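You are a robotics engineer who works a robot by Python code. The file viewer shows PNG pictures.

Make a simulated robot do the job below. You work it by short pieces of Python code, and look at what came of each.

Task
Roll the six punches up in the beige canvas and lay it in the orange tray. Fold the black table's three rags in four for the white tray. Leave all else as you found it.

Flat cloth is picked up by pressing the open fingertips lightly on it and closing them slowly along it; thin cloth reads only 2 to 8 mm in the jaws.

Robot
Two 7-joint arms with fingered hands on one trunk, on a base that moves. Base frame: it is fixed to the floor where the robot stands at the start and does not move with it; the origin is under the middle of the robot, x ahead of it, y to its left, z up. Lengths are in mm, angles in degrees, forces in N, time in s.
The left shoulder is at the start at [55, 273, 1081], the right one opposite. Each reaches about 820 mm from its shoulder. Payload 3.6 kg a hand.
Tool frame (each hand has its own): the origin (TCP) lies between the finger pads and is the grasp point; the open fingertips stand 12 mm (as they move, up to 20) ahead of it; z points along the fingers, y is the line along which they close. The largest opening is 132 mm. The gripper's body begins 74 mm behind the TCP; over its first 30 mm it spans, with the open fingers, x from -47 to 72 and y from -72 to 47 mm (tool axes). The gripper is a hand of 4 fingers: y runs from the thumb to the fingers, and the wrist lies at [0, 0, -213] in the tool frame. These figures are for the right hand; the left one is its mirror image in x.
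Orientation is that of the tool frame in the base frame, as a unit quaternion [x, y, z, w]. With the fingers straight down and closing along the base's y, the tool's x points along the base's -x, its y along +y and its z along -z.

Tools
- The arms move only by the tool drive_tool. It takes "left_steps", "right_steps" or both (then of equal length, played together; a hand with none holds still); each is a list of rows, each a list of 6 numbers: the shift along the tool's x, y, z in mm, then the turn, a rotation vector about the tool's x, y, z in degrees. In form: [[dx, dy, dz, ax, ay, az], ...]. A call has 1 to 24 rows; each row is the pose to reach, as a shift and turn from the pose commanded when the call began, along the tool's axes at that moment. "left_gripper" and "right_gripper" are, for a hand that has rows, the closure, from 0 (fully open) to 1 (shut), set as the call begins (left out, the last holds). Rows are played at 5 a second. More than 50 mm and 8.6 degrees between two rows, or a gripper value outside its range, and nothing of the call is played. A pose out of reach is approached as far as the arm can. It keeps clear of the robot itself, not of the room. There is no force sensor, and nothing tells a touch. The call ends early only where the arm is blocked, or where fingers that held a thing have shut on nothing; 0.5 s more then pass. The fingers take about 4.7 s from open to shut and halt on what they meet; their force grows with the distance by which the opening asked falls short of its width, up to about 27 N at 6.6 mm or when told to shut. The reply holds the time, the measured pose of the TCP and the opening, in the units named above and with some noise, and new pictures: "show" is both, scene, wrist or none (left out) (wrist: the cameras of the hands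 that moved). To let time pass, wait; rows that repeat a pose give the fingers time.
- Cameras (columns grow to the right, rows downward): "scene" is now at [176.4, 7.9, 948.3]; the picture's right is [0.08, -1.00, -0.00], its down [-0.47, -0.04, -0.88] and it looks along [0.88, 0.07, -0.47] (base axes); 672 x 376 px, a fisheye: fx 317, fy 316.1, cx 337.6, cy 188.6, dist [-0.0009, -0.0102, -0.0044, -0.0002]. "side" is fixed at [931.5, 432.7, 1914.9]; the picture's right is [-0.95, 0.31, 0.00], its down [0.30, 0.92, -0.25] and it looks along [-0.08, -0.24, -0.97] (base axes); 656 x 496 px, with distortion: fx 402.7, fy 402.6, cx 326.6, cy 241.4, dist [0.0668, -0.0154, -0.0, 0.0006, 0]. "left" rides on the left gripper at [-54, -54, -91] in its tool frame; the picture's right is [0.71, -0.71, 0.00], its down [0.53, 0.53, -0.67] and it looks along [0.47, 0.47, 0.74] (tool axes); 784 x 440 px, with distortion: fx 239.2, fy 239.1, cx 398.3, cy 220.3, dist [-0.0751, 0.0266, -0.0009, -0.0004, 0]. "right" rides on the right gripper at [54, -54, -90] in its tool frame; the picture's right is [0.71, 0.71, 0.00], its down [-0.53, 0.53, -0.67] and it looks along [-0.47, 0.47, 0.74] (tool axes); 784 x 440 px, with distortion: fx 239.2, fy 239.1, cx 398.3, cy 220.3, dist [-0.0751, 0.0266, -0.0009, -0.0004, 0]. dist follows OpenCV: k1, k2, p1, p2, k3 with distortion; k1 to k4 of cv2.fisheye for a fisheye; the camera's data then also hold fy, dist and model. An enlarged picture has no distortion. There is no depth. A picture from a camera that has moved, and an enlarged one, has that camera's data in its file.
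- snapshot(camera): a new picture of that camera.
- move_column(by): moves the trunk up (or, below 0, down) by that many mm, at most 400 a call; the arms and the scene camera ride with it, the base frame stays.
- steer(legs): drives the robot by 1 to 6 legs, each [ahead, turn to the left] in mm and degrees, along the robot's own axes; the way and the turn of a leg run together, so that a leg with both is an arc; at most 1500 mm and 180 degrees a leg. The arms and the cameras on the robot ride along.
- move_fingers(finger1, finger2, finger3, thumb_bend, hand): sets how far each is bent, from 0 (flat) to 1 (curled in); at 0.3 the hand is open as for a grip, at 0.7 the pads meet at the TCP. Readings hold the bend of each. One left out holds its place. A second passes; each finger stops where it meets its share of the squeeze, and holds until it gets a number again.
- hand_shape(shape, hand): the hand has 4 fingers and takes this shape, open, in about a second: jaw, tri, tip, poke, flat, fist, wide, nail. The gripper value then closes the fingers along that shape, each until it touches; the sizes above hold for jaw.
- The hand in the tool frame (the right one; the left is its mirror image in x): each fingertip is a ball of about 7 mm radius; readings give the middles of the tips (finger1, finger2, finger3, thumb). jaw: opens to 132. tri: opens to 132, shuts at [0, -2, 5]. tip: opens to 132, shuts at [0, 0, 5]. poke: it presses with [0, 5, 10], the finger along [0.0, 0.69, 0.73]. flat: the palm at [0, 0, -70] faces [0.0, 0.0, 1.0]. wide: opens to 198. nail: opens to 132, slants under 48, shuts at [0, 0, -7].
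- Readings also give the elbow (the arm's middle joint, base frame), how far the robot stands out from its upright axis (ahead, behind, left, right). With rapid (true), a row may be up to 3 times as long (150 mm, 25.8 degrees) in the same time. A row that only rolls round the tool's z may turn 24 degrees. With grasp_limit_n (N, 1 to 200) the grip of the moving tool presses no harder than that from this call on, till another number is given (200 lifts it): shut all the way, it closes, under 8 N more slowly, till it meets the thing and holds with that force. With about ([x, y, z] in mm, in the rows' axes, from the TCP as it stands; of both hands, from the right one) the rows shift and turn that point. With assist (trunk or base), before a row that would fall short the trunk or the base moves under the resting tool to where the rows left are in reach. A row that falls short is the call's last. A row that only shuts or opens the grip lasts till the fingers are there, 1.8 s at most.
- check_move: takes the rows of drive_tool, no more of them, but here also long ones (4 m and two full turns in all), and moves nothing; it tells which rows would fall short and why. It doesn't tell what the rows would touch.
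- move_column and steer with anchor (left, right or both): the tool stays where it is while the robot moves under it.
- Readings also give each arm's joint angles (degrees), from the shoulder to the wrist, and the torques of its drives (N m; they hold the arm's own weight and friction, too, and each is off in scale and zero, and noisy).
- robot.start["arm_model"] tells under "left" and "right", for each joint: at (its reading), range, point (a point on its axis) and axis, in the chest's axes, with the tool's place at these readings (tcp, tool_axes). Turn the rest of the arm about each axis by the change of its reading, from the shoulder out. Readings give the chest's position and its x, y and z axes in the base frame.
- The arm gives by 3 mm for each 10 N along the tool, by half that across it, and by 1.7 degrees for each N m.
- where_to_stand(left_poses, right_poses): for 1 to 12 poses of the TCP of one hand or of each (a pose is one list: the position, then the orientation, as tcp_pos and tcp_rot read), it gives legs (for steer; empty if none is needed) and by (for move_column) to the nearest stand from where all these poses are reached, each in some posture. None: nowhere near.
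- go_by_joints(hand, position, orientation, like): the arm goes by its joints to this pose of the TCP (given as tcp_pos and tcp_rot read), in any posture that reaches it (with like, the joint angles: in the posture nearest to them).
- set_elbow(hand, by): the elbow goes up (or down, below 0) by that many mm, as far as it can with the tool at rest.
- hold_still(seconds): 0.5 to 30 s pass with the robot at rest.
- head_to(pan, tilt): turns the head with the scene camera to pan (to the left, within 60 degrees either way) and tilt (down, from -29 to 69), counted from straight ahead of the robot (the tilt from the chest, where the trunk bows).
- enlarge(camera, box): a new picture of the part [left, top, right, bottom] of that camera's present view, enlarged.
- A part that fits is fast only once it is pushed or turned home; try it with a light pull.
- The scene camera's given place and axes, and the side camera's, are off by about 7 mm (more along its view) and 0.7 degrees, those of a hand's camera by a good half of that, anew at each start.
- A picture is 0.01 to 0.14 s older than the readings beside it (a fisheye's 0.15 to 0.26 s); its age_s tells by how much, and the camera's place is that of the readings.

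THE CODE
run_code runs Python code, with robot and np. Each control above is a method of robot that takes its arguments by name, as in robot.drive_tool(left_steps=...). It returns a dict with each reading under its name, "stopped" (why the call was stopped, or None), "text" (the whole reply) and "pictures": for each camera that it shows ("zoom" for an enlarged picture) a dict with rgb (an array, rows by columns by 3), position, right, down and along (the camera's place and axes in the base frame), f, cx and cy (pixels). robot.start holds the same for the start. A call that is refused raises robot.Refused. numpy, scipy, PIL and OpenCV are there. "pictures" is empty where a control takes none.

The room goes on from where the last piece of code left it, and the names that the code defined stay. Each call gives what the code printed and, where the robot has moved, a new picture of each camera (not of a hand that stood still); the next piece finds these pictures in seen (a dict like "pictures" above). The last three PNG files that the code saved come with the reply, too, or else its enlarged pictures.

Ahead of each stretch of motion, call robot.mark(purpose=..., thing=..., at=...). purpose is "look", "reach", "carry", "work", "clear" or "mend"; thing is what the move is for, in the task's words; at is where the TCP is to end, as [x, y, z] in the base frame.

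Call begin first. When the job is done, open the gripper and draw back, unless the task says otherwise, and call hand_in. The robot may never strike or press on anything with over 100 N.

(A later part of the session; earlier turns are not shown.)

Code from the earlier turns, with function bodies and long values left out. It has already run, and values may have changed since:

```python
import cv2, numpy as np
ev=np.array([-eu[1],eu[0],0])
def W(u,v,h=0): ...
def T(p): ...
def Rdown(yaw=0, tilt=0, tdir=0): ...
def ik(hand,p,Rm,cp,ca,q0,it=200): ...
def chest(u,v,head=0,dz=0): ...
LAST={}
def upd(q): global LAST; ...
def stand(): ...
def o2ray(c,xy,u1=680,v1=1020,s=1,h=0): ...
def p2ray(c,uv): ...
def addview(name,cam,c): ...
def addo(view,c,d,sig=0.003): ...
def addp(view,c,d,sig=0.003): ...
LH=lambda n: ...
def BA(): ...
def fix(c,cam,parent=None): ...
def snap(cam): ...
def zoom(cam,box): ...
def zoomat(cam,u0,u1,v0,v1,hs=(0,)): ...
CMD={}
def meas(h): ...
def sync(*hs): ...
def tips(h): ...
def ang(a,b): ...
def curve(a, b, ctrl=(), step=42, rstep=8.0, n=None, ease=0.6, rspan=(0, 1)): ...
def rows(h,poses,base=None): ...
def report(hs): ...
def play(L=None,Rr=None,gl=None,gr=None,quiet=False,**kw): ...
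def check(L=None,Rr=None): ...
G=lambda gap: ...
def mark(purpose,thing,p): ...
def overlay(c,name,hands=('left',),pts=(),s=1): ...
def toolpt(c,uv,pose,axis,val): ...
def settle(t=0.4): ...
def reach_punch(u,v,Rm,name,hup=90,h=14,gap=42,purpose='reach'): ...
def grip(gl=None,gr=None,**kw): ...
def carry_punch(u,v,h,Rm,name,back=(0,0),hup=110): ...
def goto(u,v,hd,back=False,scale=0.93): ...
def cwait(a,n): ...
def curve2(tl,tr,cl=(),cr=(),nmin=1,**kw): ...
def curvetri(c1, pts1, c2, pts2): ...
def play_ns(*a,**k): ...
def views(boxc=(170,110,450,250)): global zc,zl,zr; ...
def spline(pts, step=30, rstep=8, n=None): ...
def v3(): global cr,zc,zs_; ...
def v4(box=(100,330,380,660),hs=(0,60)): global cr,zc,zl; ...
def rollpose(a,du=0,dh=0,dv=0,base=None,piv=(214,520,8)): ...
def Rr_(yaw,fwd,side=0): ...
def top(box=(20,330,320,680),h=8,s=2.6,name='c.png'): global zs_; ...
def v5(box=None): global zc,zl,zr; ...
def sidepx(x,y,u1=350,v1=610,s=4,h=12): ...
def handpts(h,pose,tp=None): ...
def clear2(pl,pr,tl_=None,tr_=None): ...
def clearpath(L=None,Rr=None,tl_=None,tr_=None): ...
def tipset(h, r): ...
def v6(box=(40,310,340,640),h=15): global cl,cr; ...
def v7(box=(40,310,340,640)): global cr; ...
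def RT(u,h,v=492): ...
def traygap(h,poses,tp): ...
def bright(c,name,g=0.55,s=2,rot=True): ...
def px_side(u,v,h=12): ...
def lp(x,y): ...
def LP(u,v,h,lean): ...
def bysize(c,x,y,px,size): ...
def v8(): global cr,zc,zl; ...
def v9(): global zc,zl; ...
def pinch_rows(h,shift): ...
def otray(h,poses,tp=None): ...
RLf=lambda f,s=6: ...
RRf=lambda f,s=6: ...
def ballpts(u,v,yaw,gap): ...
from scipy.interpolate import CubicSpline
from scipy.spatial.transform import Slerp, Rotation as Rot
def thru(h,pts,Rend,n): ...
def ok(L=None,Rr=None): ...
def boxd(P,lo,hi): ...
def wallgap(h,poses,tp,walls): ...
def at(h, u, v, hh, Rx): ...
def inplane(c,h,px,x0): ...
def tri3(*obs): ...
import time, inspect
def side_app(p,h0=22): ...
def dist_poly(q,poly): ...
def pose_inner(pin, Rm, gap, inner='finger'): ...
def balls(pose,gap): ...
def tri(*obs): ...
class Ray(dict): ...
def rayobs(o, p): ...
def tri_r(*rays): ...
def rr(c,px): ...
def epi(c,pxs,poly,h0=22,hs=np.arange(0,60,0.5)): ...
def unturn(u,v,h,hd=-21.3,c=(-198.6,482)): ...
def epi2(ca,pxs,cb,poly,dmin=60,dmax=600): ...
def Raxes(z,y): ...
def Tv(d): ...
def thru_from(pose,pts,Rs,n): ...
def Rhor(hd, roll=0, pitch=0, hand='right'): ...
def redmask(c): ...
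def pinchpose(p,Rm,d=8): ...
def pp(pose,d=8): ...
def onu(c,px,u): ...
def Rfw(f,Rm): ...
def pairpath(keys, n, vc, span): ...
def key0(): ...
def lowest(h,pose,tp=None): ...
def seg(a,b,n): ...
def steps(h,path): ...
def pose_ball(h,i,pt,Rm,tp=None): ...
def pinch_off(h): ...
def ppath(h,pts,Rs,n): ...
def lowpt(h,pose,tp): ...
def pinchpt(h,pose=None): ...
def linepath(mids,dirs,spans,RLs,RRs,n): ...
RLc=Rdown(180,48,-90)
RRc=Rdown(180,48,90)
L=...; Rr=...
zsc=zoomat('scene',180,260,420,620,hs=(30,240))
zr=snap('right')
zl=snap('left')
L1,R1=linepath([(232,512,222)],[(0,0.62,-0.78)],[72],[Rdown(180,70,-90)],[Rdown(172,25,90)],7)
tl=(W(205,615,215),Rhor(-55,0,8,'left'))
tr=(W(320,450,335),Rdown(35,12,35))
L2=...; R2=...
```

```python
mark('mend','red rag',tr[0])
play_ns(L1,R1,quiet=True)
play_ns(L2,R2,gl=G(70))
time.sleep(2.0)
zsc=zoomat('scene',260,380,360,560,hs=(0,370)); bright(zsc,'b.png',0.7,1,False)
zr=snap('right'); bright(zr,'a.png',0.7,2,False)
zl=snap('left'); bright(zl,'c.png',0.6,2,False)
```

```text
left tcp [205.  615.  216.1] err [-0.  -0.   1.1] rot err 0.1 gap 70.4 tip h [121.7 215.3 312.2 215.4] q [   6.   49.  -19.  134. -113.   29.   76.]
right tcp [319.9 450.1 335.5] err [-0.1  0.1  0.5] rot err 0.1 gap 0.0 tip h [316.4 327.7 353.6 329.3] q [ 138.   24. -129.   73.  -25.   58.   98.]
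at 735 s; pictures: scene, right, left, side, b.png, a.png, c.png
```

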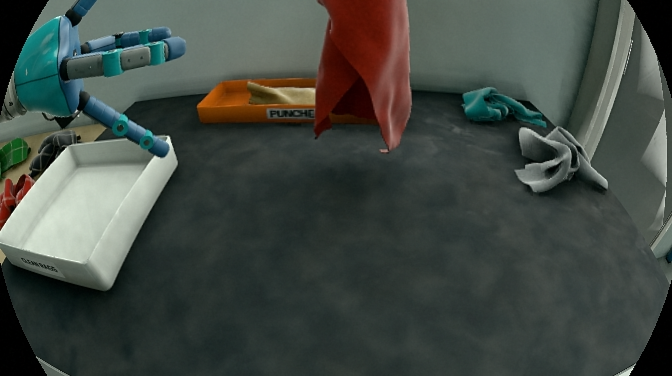

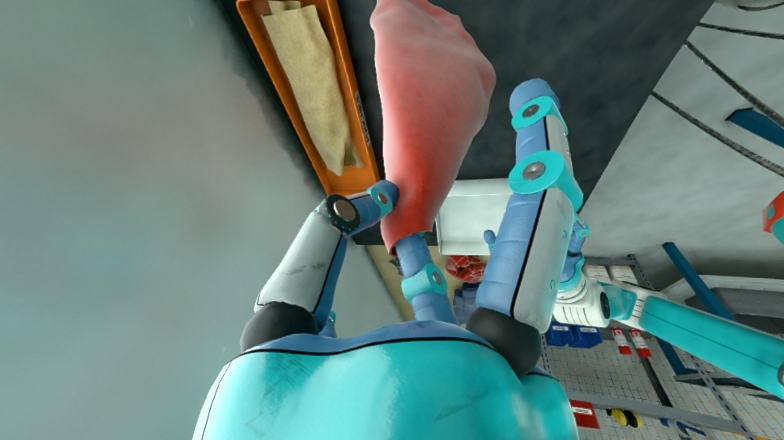

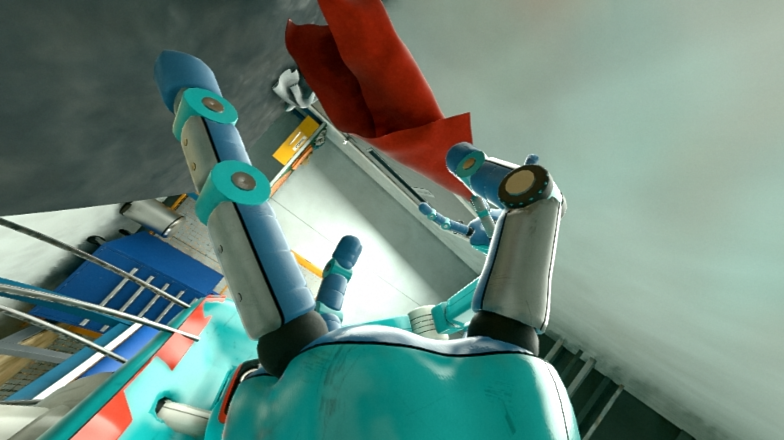

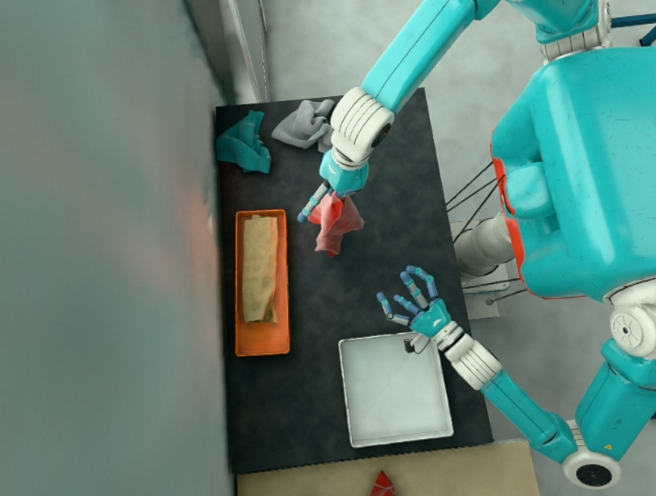

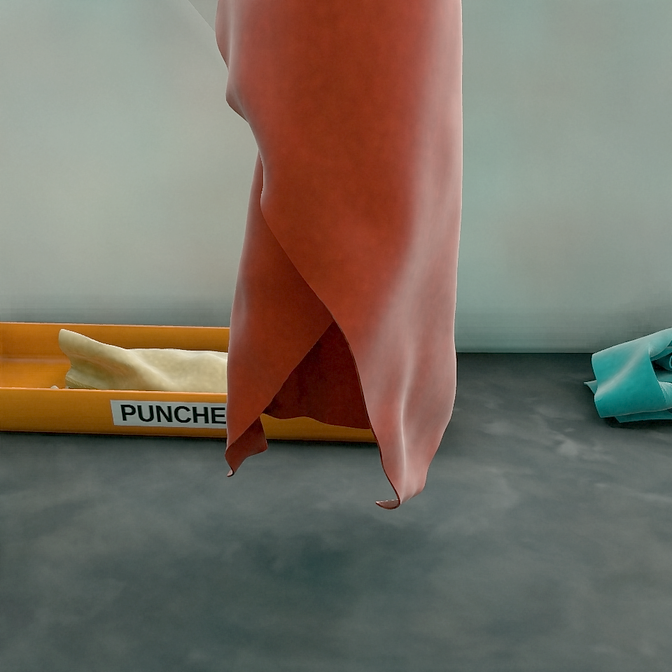

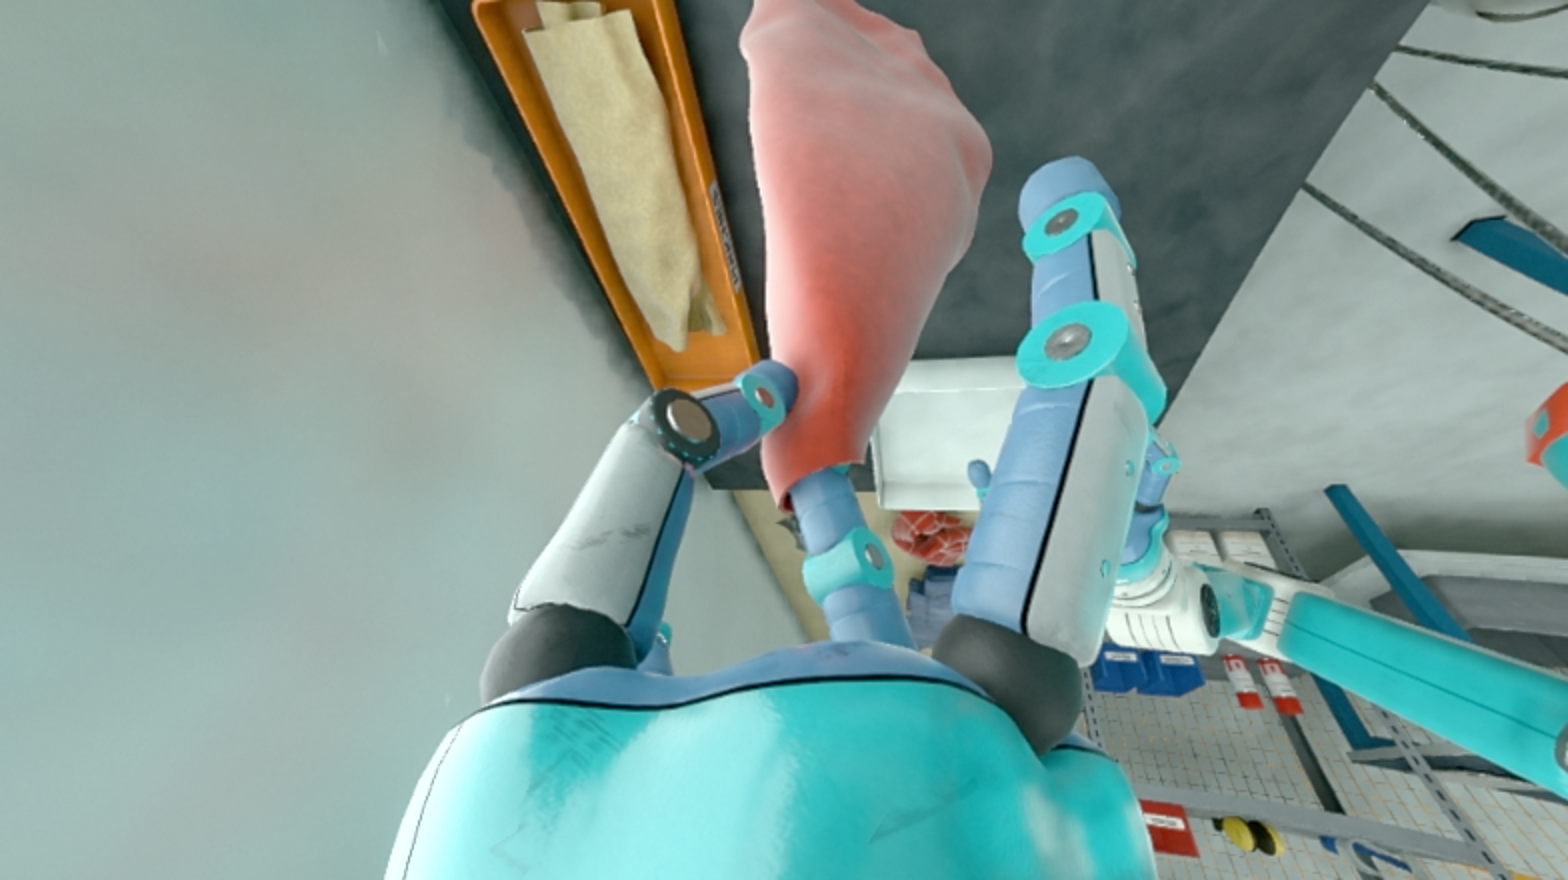

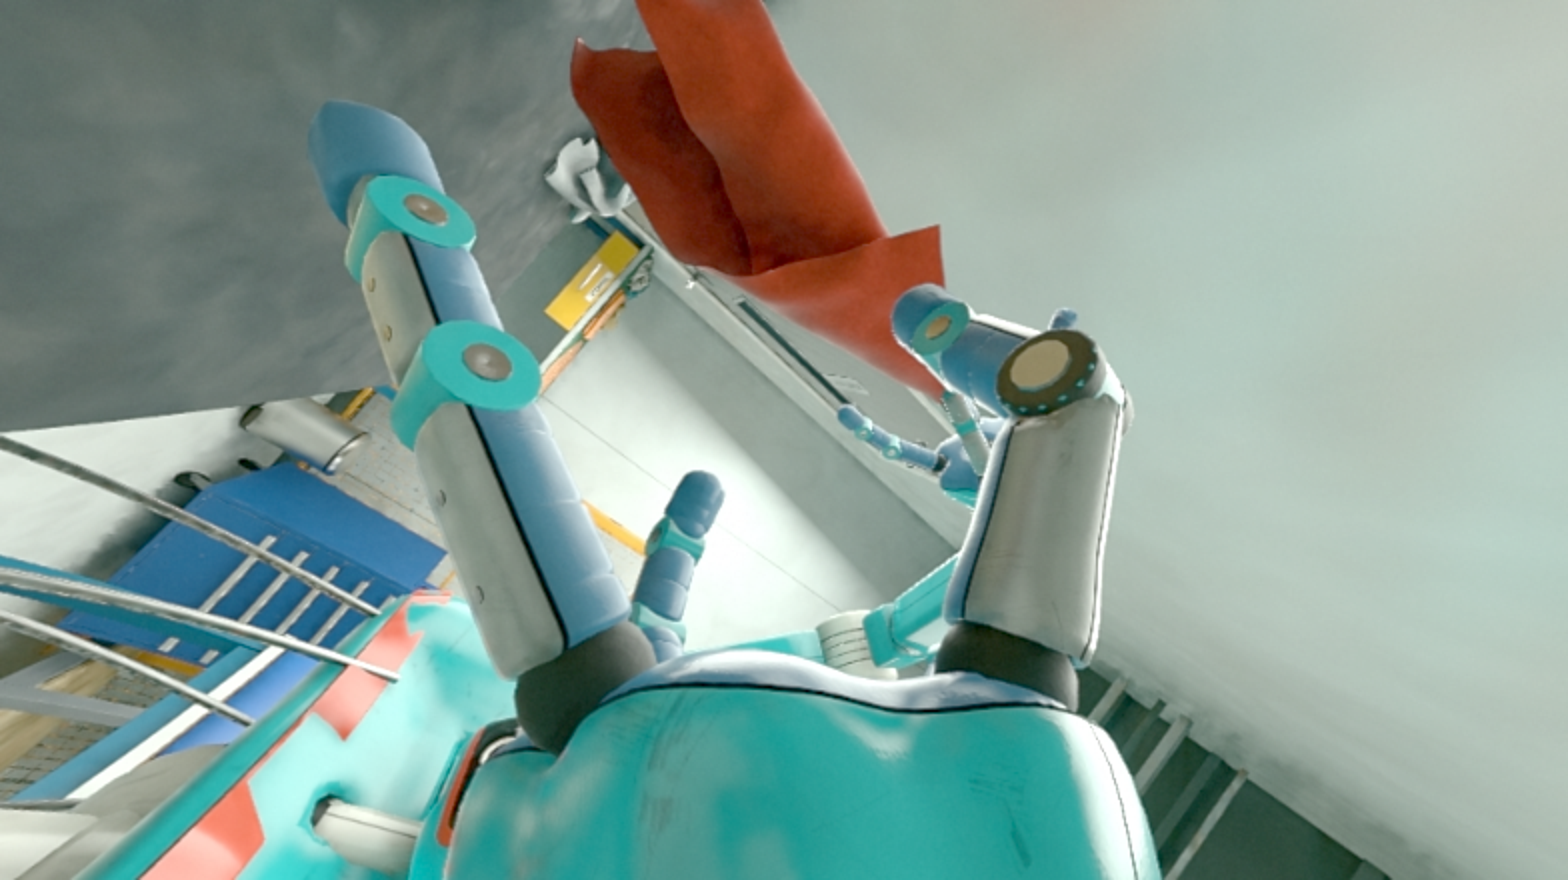

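```python
zl=zoom('left',[340,60,540,220]); bright(zl,'c.png',0.6,1,False)
zsc=zoom('scene',[200,0,480,170]); bright(zsc,'b.png',0.7,1,False)
zs=zoom('side',[295,175,385,270]); bright(zs,'a.png',0.8,1,False)
```

```text
at 735 s; pictures: c.png, b.png, a.png
```

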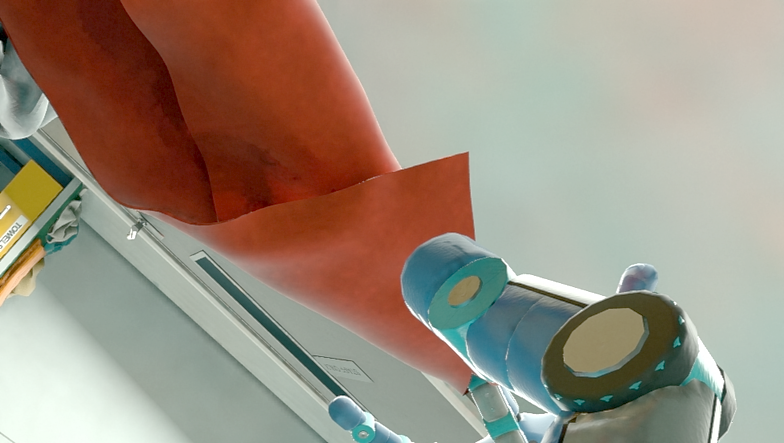

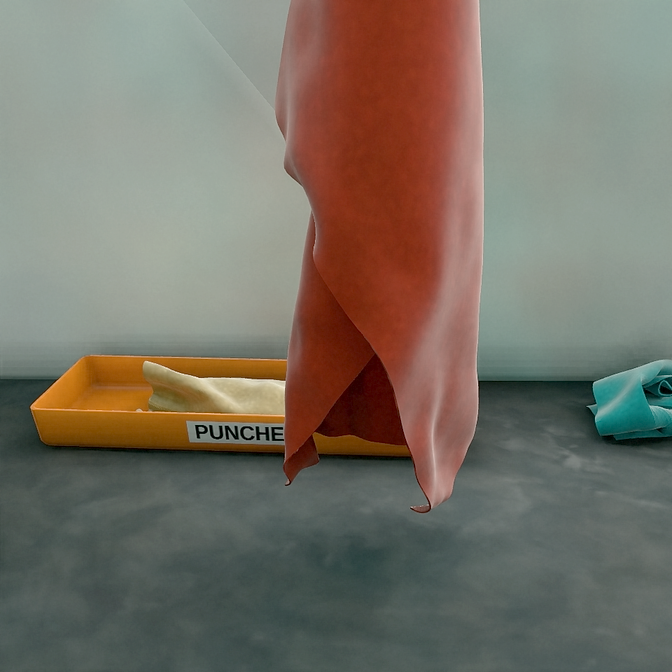

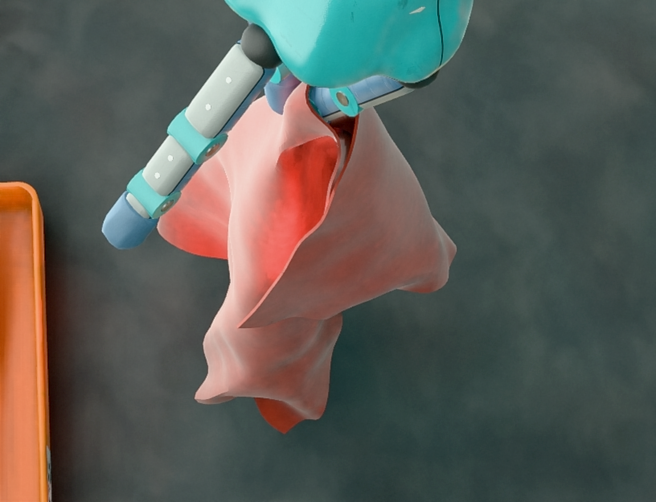

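```python
print('K1',tri_r(rr(zl,(468,153)),rr(zs,(238,327))),tri_r(rr(zl,(468,153)),rr(zsc,(278,115))))
print('up hem'); epi2(zs,[(270,290),(295,250),(325,205)],zl,[(468,153),(472,235),(478,330),(478,380)],600,1000)
print('side hem'); epi2(zs,[(280,322),(340,314),(400,290),(440,288)],zl,[(468,153),(400,170),(330,192),(270,207),(215,223),(150,212),(110,195)],600,1100)
```

```text
K1 (array([348.4, 504.7, 245.9]), [2.5, 2.5]) (array([345. , 503.3, 240.2]), [5.8, 5.8])
up hem
(270, 290) 0.2 [337.1 497.4 264.1]
(295, 250) 0.2 [327.  489.  286.3]
(325, 205) 0.3 [315.5 480.1 310.3]
side hem
(280, 322) 0.2 [333.4 503.8 238.2]
(340, 314) 0.1 [308.1 498.9 222.9]
(400, 290) 0.3 [280.7 486.6 205.3]
(440, 288) 0.3 [262.7 484.7 194.9]
at 735 s; pictures: none, as the robot has not moved
```

```python
tl=(W(250,585,222),Rhor(-76,10,-10,'left')); tr=(W(330,440,335),Rdown(120,12,120))
L,Rr=curve2(tl,tr,rstep=5)
print(len(L),clearpath(L,Rr),ok(L,Rr)[:200])
mark('reach','red rag',tl[0])
play_ns(L,Rr,gl=G(42))
time.sleep(2.5)
zl=zoom('left',[330,80,530,280]); bright(zl,'c.png',0.6,1,False)
zsc=zoomat('scene',260,300,400,520,hs=(190,300)); bright(zsc,'b.png',0.7,1,False)
zs=zoomat('side',240,400,380,540,hs=(150,330)); bright(zs,'a.png',0.8,1,False)
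```

```text
19 [141, 142, 143, 144, 145, 147, 150, 142, 134, 127, 120, 113, 108, 104, 100, 98, 97, 97, 98] every row is in reach
left fingertips at the last pose, as now bent (base frame): [[768.0, 321.0, 974.0], [743.0, 323.0, 1076.0], [800.0, 355.0, 1160.0], [826.0, 324.0, 1062.0]]
right fingertips at th
left tcp [251.  584.4 222. ] err [ 1.  -0.6  0. ] rot err 0.2 gap 42.4 tip h [132.1 228.3 310.9 217.6] q [ 16.  32. -16. 105. -56.  48.  25.]
right tcp [330.  440.4 335.8] err [-0.   0.4  0.8] rot err 0.3 gap 0.0 tip h [316.3 328.  354.3 329.6] q [ 119.   25. -106.   52.  -36.   84.   12.]
at 741 s; pictures: scene, right, left, side, c.png, b.png, a.png
```

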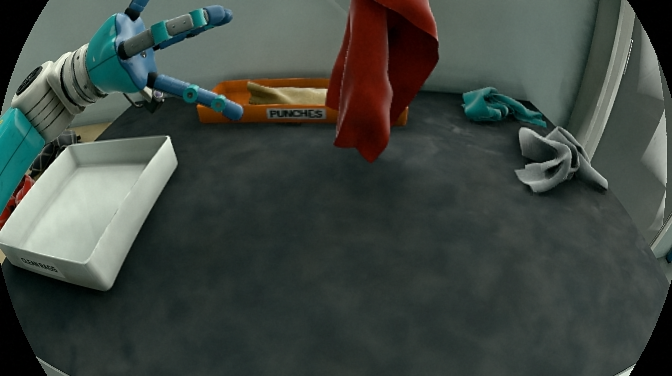

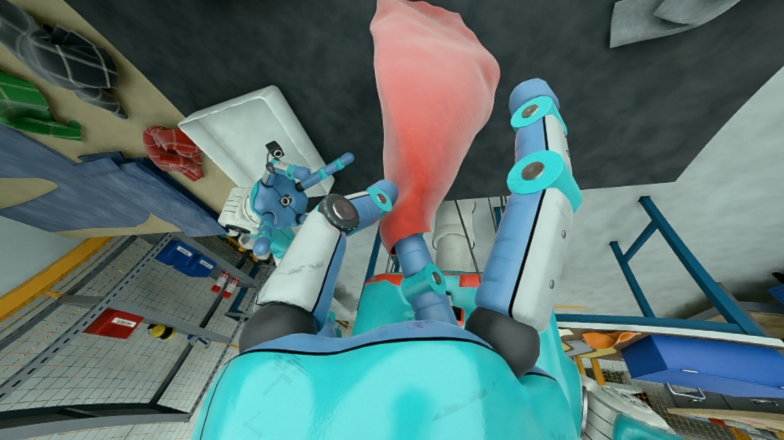

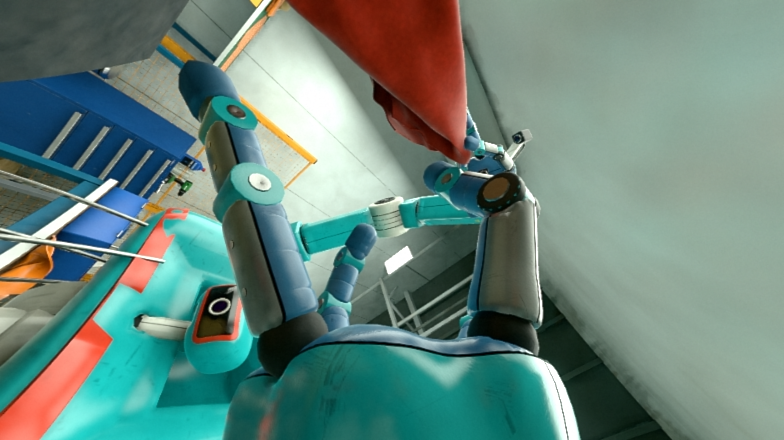

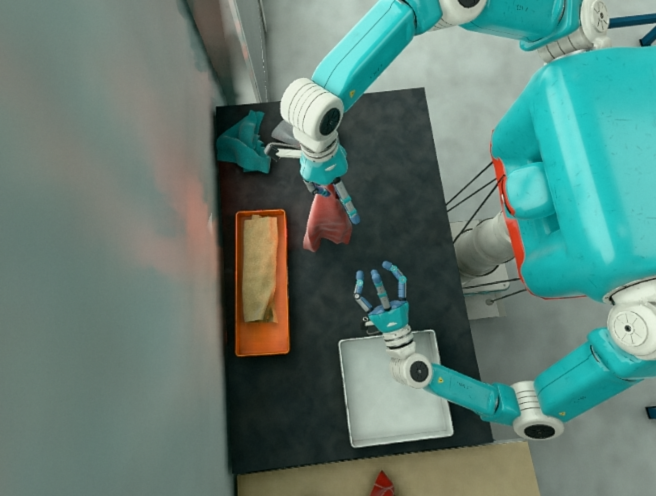

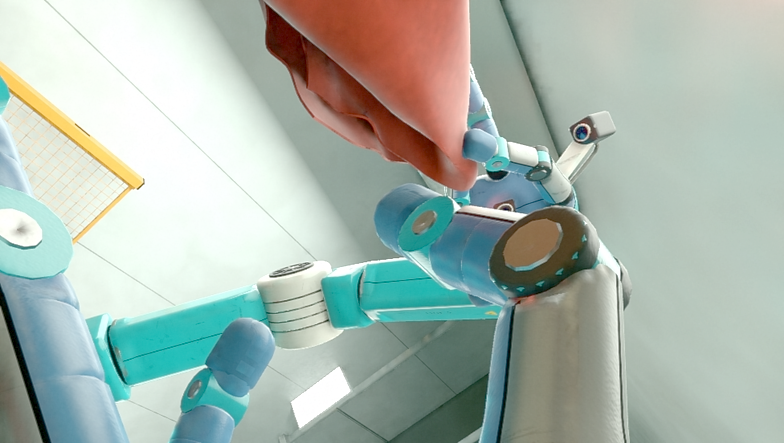

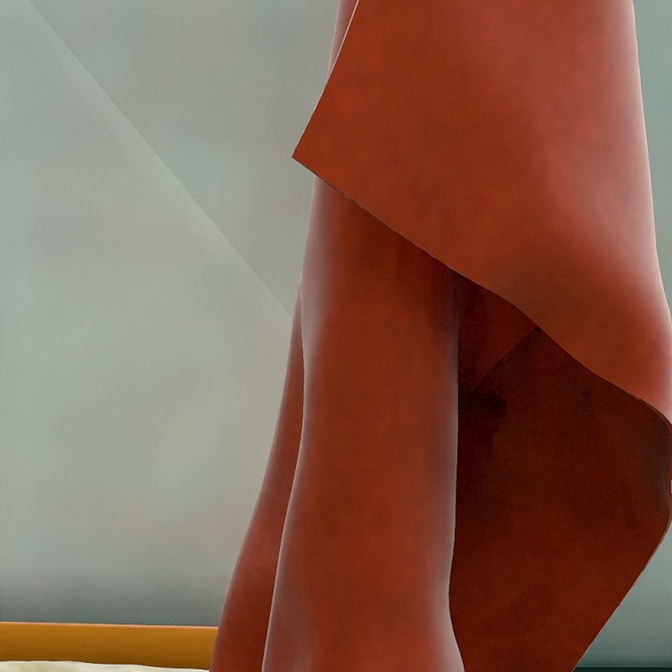

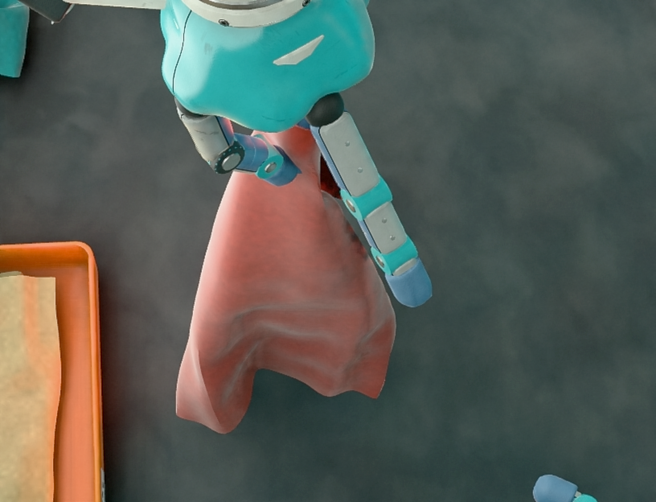

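```python
for q in [(297,93),(307,112),(290,70)]: print(q,tri_r(rr(zsc,(293,156)),rr(zl,q)))
print('up hem'); epi2(zsc,[(310,120),(335,60),(357,5)],zl,[(297,93),(307,112),(335,135),(375,152),(395,160)],250,380)
print('side hem'); epi2(zsc,[(320,175),(360,203),(420,247)],zl,[(297,93),(290,72),(275,55),(266,40),(266,5)],250,380)
print('cone silhouette'); 
for px in [(300,30),(350,80),(400,130)]: print([T(rr(zl,px)[0]+t*rr(zl,px)[1]).round(0).tolist() for t in (200,230,260)])
```

```text
(297, 93) (array([276.5, 466.4, 234. ]), [2.1, 2.1])
(307, 112) (array([274.8, 468.1, 237.7]), [1.9, 1.9])
(290, 70) (array([280.1, 464.9, 230. ]), [6.1, 6.1])
up hem
(310, 120) 0.2 [274.8 464.1 241.6]
(335, 60) 0.1 [276.3 459.6 250.6]
(357, 5) 0.1 [277.5 455.7 258.6]
side hem
(320, 175) 0.3 [276.8 461.7 232.8]
(360, 203) 0.5 [279.6 453.2 228. ]
(420, 247) 0.3 [279.3 440.2 220.5]
cone silhouette
[[290.0, 485.0, 208.0], [292.0, 457.0, 218.0], [294.0, 429.0, 228.0]]
[[294.0, 494.0, 229.0], [296.0, 467.0, 242.0], [299.0, 441.0, 255.0]]
[[297.0, 507.0, 250.0], [300.0, 482.0, 267.0], [304.0, 457.0, 283.0]]
at 741 s; pictures: none, as the robot has not moved
```

```python
Rg=Rhor(-62,-8,-12,'left'); g=36; tp=tipset('left',[93,g/2+7,93,g/2+7])
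p0=pose_ball('left',3,(284,492,233),Rg,tp); p1=pose_ball('left',3,(286,466,238),Rg,tp); p2=pose_ball('left',3,(286,441,244),Rg,tp)
L=curve(CMD['left'],p0,step=22)+seg(p0,p1,2)+seg(p1,p2,3)
print(clearpath(L,[CMD['right']]*len(L),tp),ok(L,None)[:30])
mark('reach','red rag',p2[0])
play(L,None,gl=G(g)); print(T(tips('left')))
zl=zoom('left',[280,100,520,310]); bright(zl,'c.png',0.6,1,False)
zsc=zoomat('scene',260,300,400,520,hs=(190,300)); bright(zsc,'b.png',0.7,1,False)
```

```text
[83, 70, 57, 48, 46, 49, 50, 53, 57, 60, 55] every row is in reach
left fin
left tcp [262.5 433.8 238.8] err [ 0.8 -0.2 -0.6] rot err 0.2 gap 36.4 tip h [143.4 236.9 330.2 242.8] q [  23.   17.  -35.  109. -103.   17.   39.]
[[278.9 430.8 143.4]
 [243.1 417.1 236.9]
 [237.4 453.7 330.2]
 [285.9 441.4 242.8]]
at 744 s; pictures: scene, left, side, c.png, b.png
```

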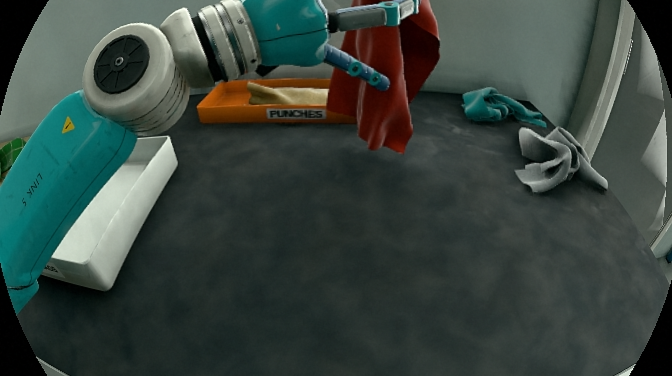

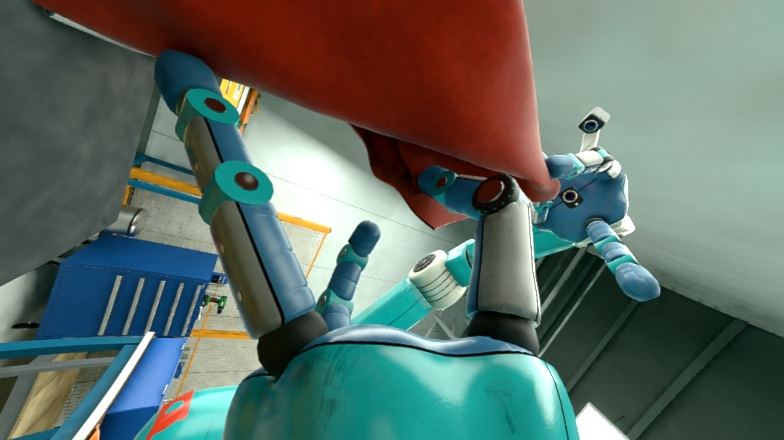

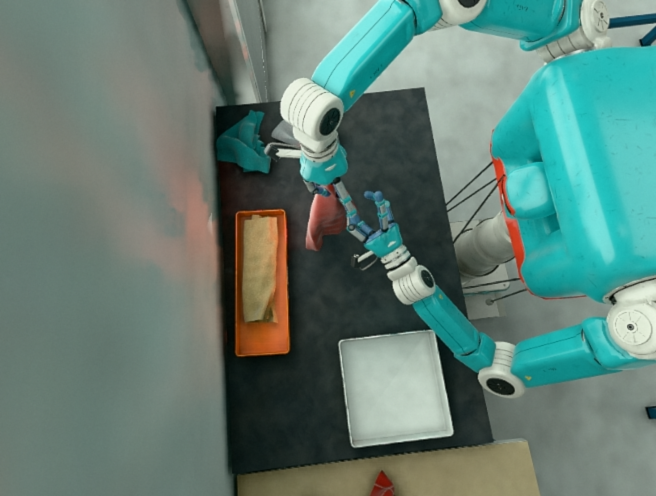

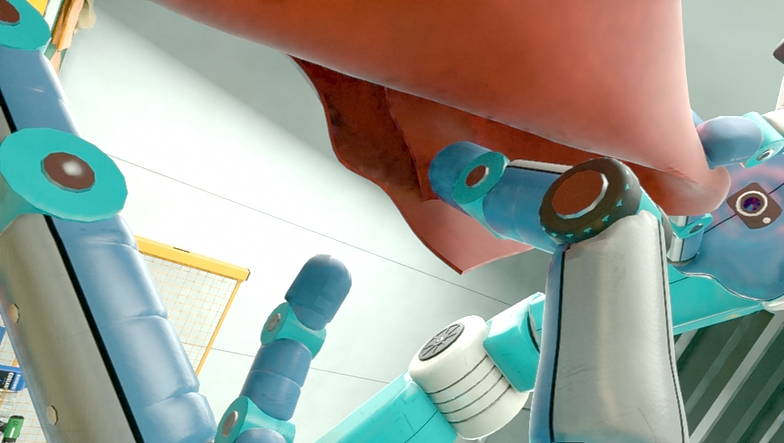

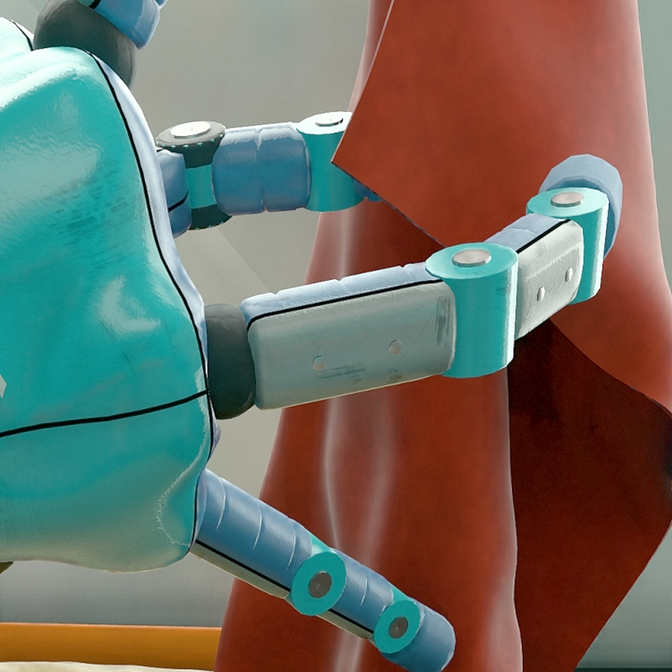

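```python
def closerows(h,i,pt,n=10,nl=7):
    p0,Rm=CMD[h]; tpc=tipset(h,[85,8,85,8]); p3=pose_ball(h,i,pt,Rm,tpc)
    z=Rm.apply([0,0,1]); d=p3[0]-p0; dz=z*(d@z); dl=d-dz
    return [(p0+dz*min(1,(k+1)/2)+dl*min(1,(k+1)/nl),Rm) for k in range(n)]
play_ns(closerows('left',3,(281,434,246)),None,gl=1)
print(T(tips('left')),LAST['left_fingertips'])
zl=zoom('left',[280,100,520,310]); bright(zl,'c.png',0.6,1,False)
zsc=zoomat('scene',260,300,400,520,hs=(190,300)); bright(zsc,'b.png',0.7,1,False)
```

```text
left tcp [272.5 434.8 243.1] err [ 0.8  0.2 -0.7] rot err 0.2 gap 0.0 tip h [157.  244.3 329.  244.3] q [  25.   17.  -34.  107. -102.   17.   38.]
[[289.1 427.6 157. ]
 [272.5 424.6 244.3]
 [251.1 448.9 329. ]
 [277.7 431.1 244.3]] [[-87.9, 0.7, -3.8], [0.0, 4.8, 9.1], [89.5, 0.1, -4.3], [-0.4, -2.8, 5.9]]
at 748 s; pictures: scene, left, side, c.png, b.png
```

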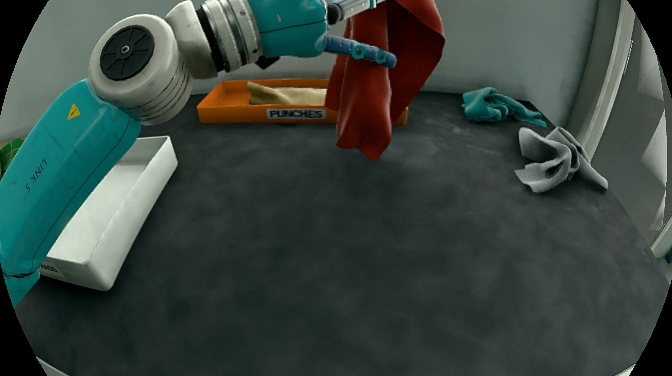

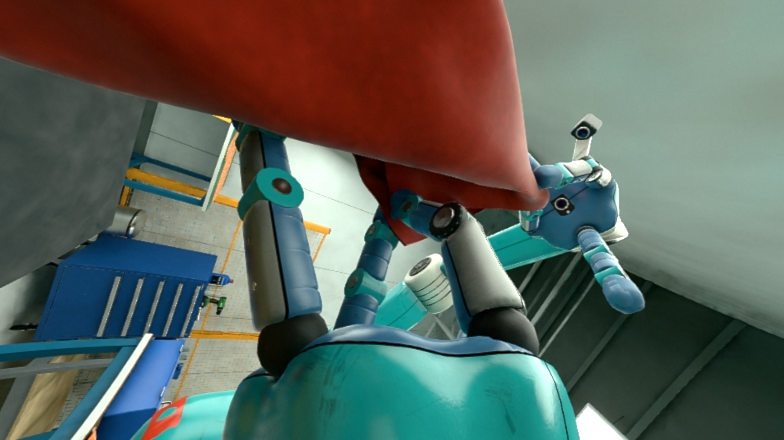

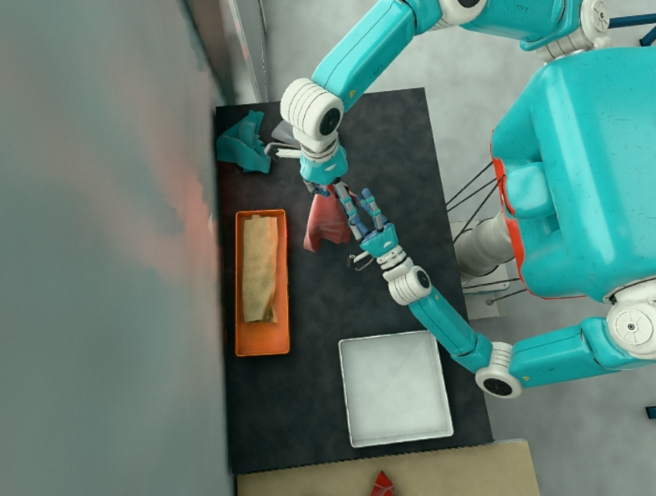

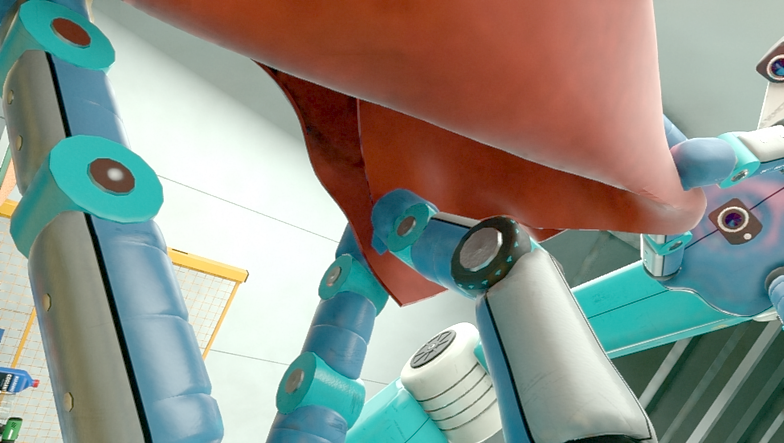

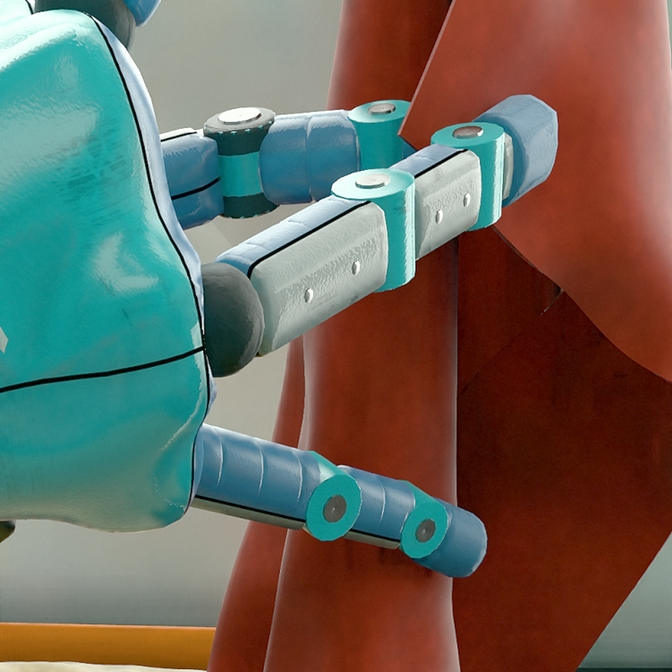

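```python
print(pinchpt('left'),pinchpt('right'),np.linalg.norm(pinchpt('left')-pinchpt('right')))
RLm=Rdown(105,55,-65); RRm=Rdown(105,35,100)
L1,R1=linepath([(298,450,295),(300,455,305)],[(-0.55,0.65,-0.5),(-0.1,1,0.1)],[104,106],[Rhor(-64,-5,10,'left'),RLm],[Rdown(112,22,110),RRm],10)
print(clearpath(L1,R1),steps('left',L1),steps('right',R1))
tl=(W(340,530,412),Rdown(90,30,0)); tr=(W(285,345,165),Rhor(70,0,10))
L2=[L1[-1]]+curve(L1[-1],tl,ctrl=[W(300,525,360)],n=15); R2=[R1[-1]]+curve(R1[-1],tr,ctrl=[W(300,340,290)],n=15)
print(clearpath(L2,R2),[round(float(np.linalg.norm(a[0]-b[0]))) for a,b in zip(L2,R2)])
print(ok(L1[1::2]+L2,R1[1::2]+R2)[:200])
```

```text
[274.3 427.7 245. ] [330.8 442.8 328. ] 101.50084291767126
[48, 48, 40, 31, 22, 13, 7, 5, 10, 16] (np.float64(14.3), np.float64(6.7)) (np.float64(9.1), np.float64(3.9))
[16, 24, 33, 42, 53, 64, 75, 87, 99, 111, 123, 134, 145, 156, 167, 177] [117, 128, 140, 152, 165, 178, 191, 205, 219, 234, 248, 262, 275, 288, 301, 313]
every row is in reach
left fingertips at the last pose, as now bent (base frame): [[879.0, 336.0, 1257.0], [861.0, 256.0, 1248.0], [848.0, 183.0, 1255.0], [868.0, 255.0, 1255.0]]
right fingertips at t
at 748 s; pictures: scene, side
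```

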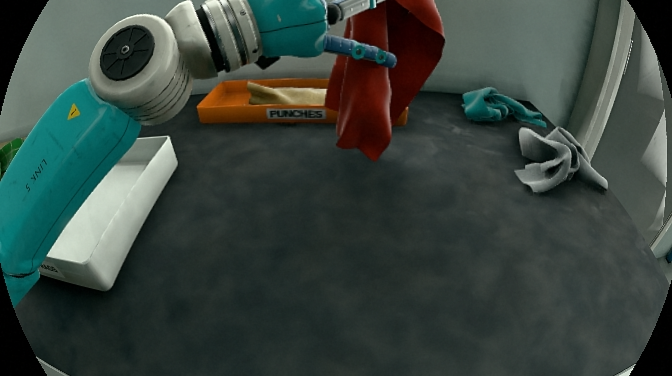

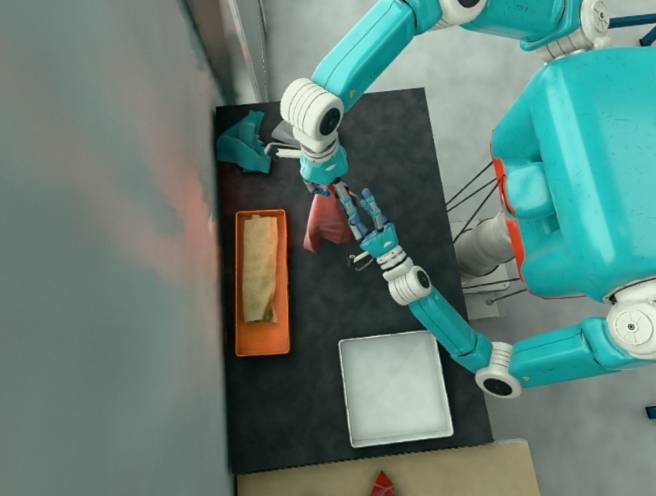

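```python
for y1,y2 in [(90,60),(80,45),(140,160)]:
    RLm=Rdown(110,60,-65); RRm=Rdown(y2,30,85)
    L1,R1=linepath([(298,448,295),(300,455,305)],[(-0.65,0.45,-0.6),(-0.25,1,0.0)],[103,104],[Rhor(-62,-8,5,'left'),RLm],[Rdown(y1,20,100),RRm],12)
    L2=[L1[-1]]*2+curve(L1[-1],tl,ctrl=[W(300,525,360)],n=15); R2=[R1[-1]]*2+curve(R1[-1],tr,ctrl=[W(300,340,290)],n=15)
    print(y1,y2,clearpath(L1,R1),steps('left',L1),steps('right',R1),clearpath(L2,R2)[:8])
```

```text
90 60 [45, 46, 46, 47, 47, 47, 47, 47, 50, 51, 46, 43] (np.float64(12.5), np.float64(5.3)) (np.float64(7.7), np.float64(6.5)) [43, 43, 47, 51, 57, 63, 71, 79]
80 45 [44, 44, 44, 44, 43, 42, 41, 40, 42, 45, 50, 53] (np.float64(12.5), np.float64(5.3)) (np.float64(7.6), np.float64(7.6)) [53, 53, 63, 67, 71, 76, 81, 88]
140 160 [48, 46, 37, 27, 16, 3, -3, 10, 30, 48, 53, 49] (np.float64(12.5), np.float64(5.3)) (np.float64(7.8), np.float64(5.1)) [49, 49, 60, 72, 85, 96, 104, 109]
at 748 s; pictures: none, as the robot has not moved
```

```python
RLm=Rdown(110,60,-65); RRm=Rdown(62,30,85)
L1,R1=linepath([(298,455,297),(300,490,315)],[(-0.65,0.45,-0.6),(-0.2,1,0.0)],[103,104],[Rhor(-62,-8,5,'left'),RLm],[Rdown(90,20,100),RRm],13)
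print(clearpath(L1,R1),steps('left',L1),steps('right',R1),ok(L1,R1)[:30])
mark('work','red rag',L1[-1][0])
play_ns(L1,R1)
time.sleep(1.0)
zsc=zoom('scene',[200,0,480,60]); bright(zsc,'b.png',0.7,1,False)
zr=snap('right'); bright(zr,'a.png',0.7,2,False)
zs=zoomat('side',240,380,370,600,hs=(100,340)); bright(zs,'c.png',0.8,1,False)
```

```text
[45, 47, 48, 49, 48, 48, 49, 51, 53, 48, 44, 40, 38] (np.float64(12.9), np.float64(3.9)) (np.float64(4.7), np.float64(6.8)) every row is in reach
left fin
left tcp [288.5 547.  318.7] err [ 0.5 -0.1 -0.3] rot err 0.1 gap 0.0 tip h [248.2 313.8 381.4 315.6] q [  48.   35.  -17.  115. -106.   75.   81.]
right tcp [307.9 435.6 321.8] err [ 0.1 -0.2  0.4] rot err 0.3 gap 0.0 tip h [284.2 315.2 361.3 315.6] q [ 124.   43. -115.   84.  -24.   49.   64.]
at 753 s; pictures: scene, right, left, side, b.png, a.png, c.png
```

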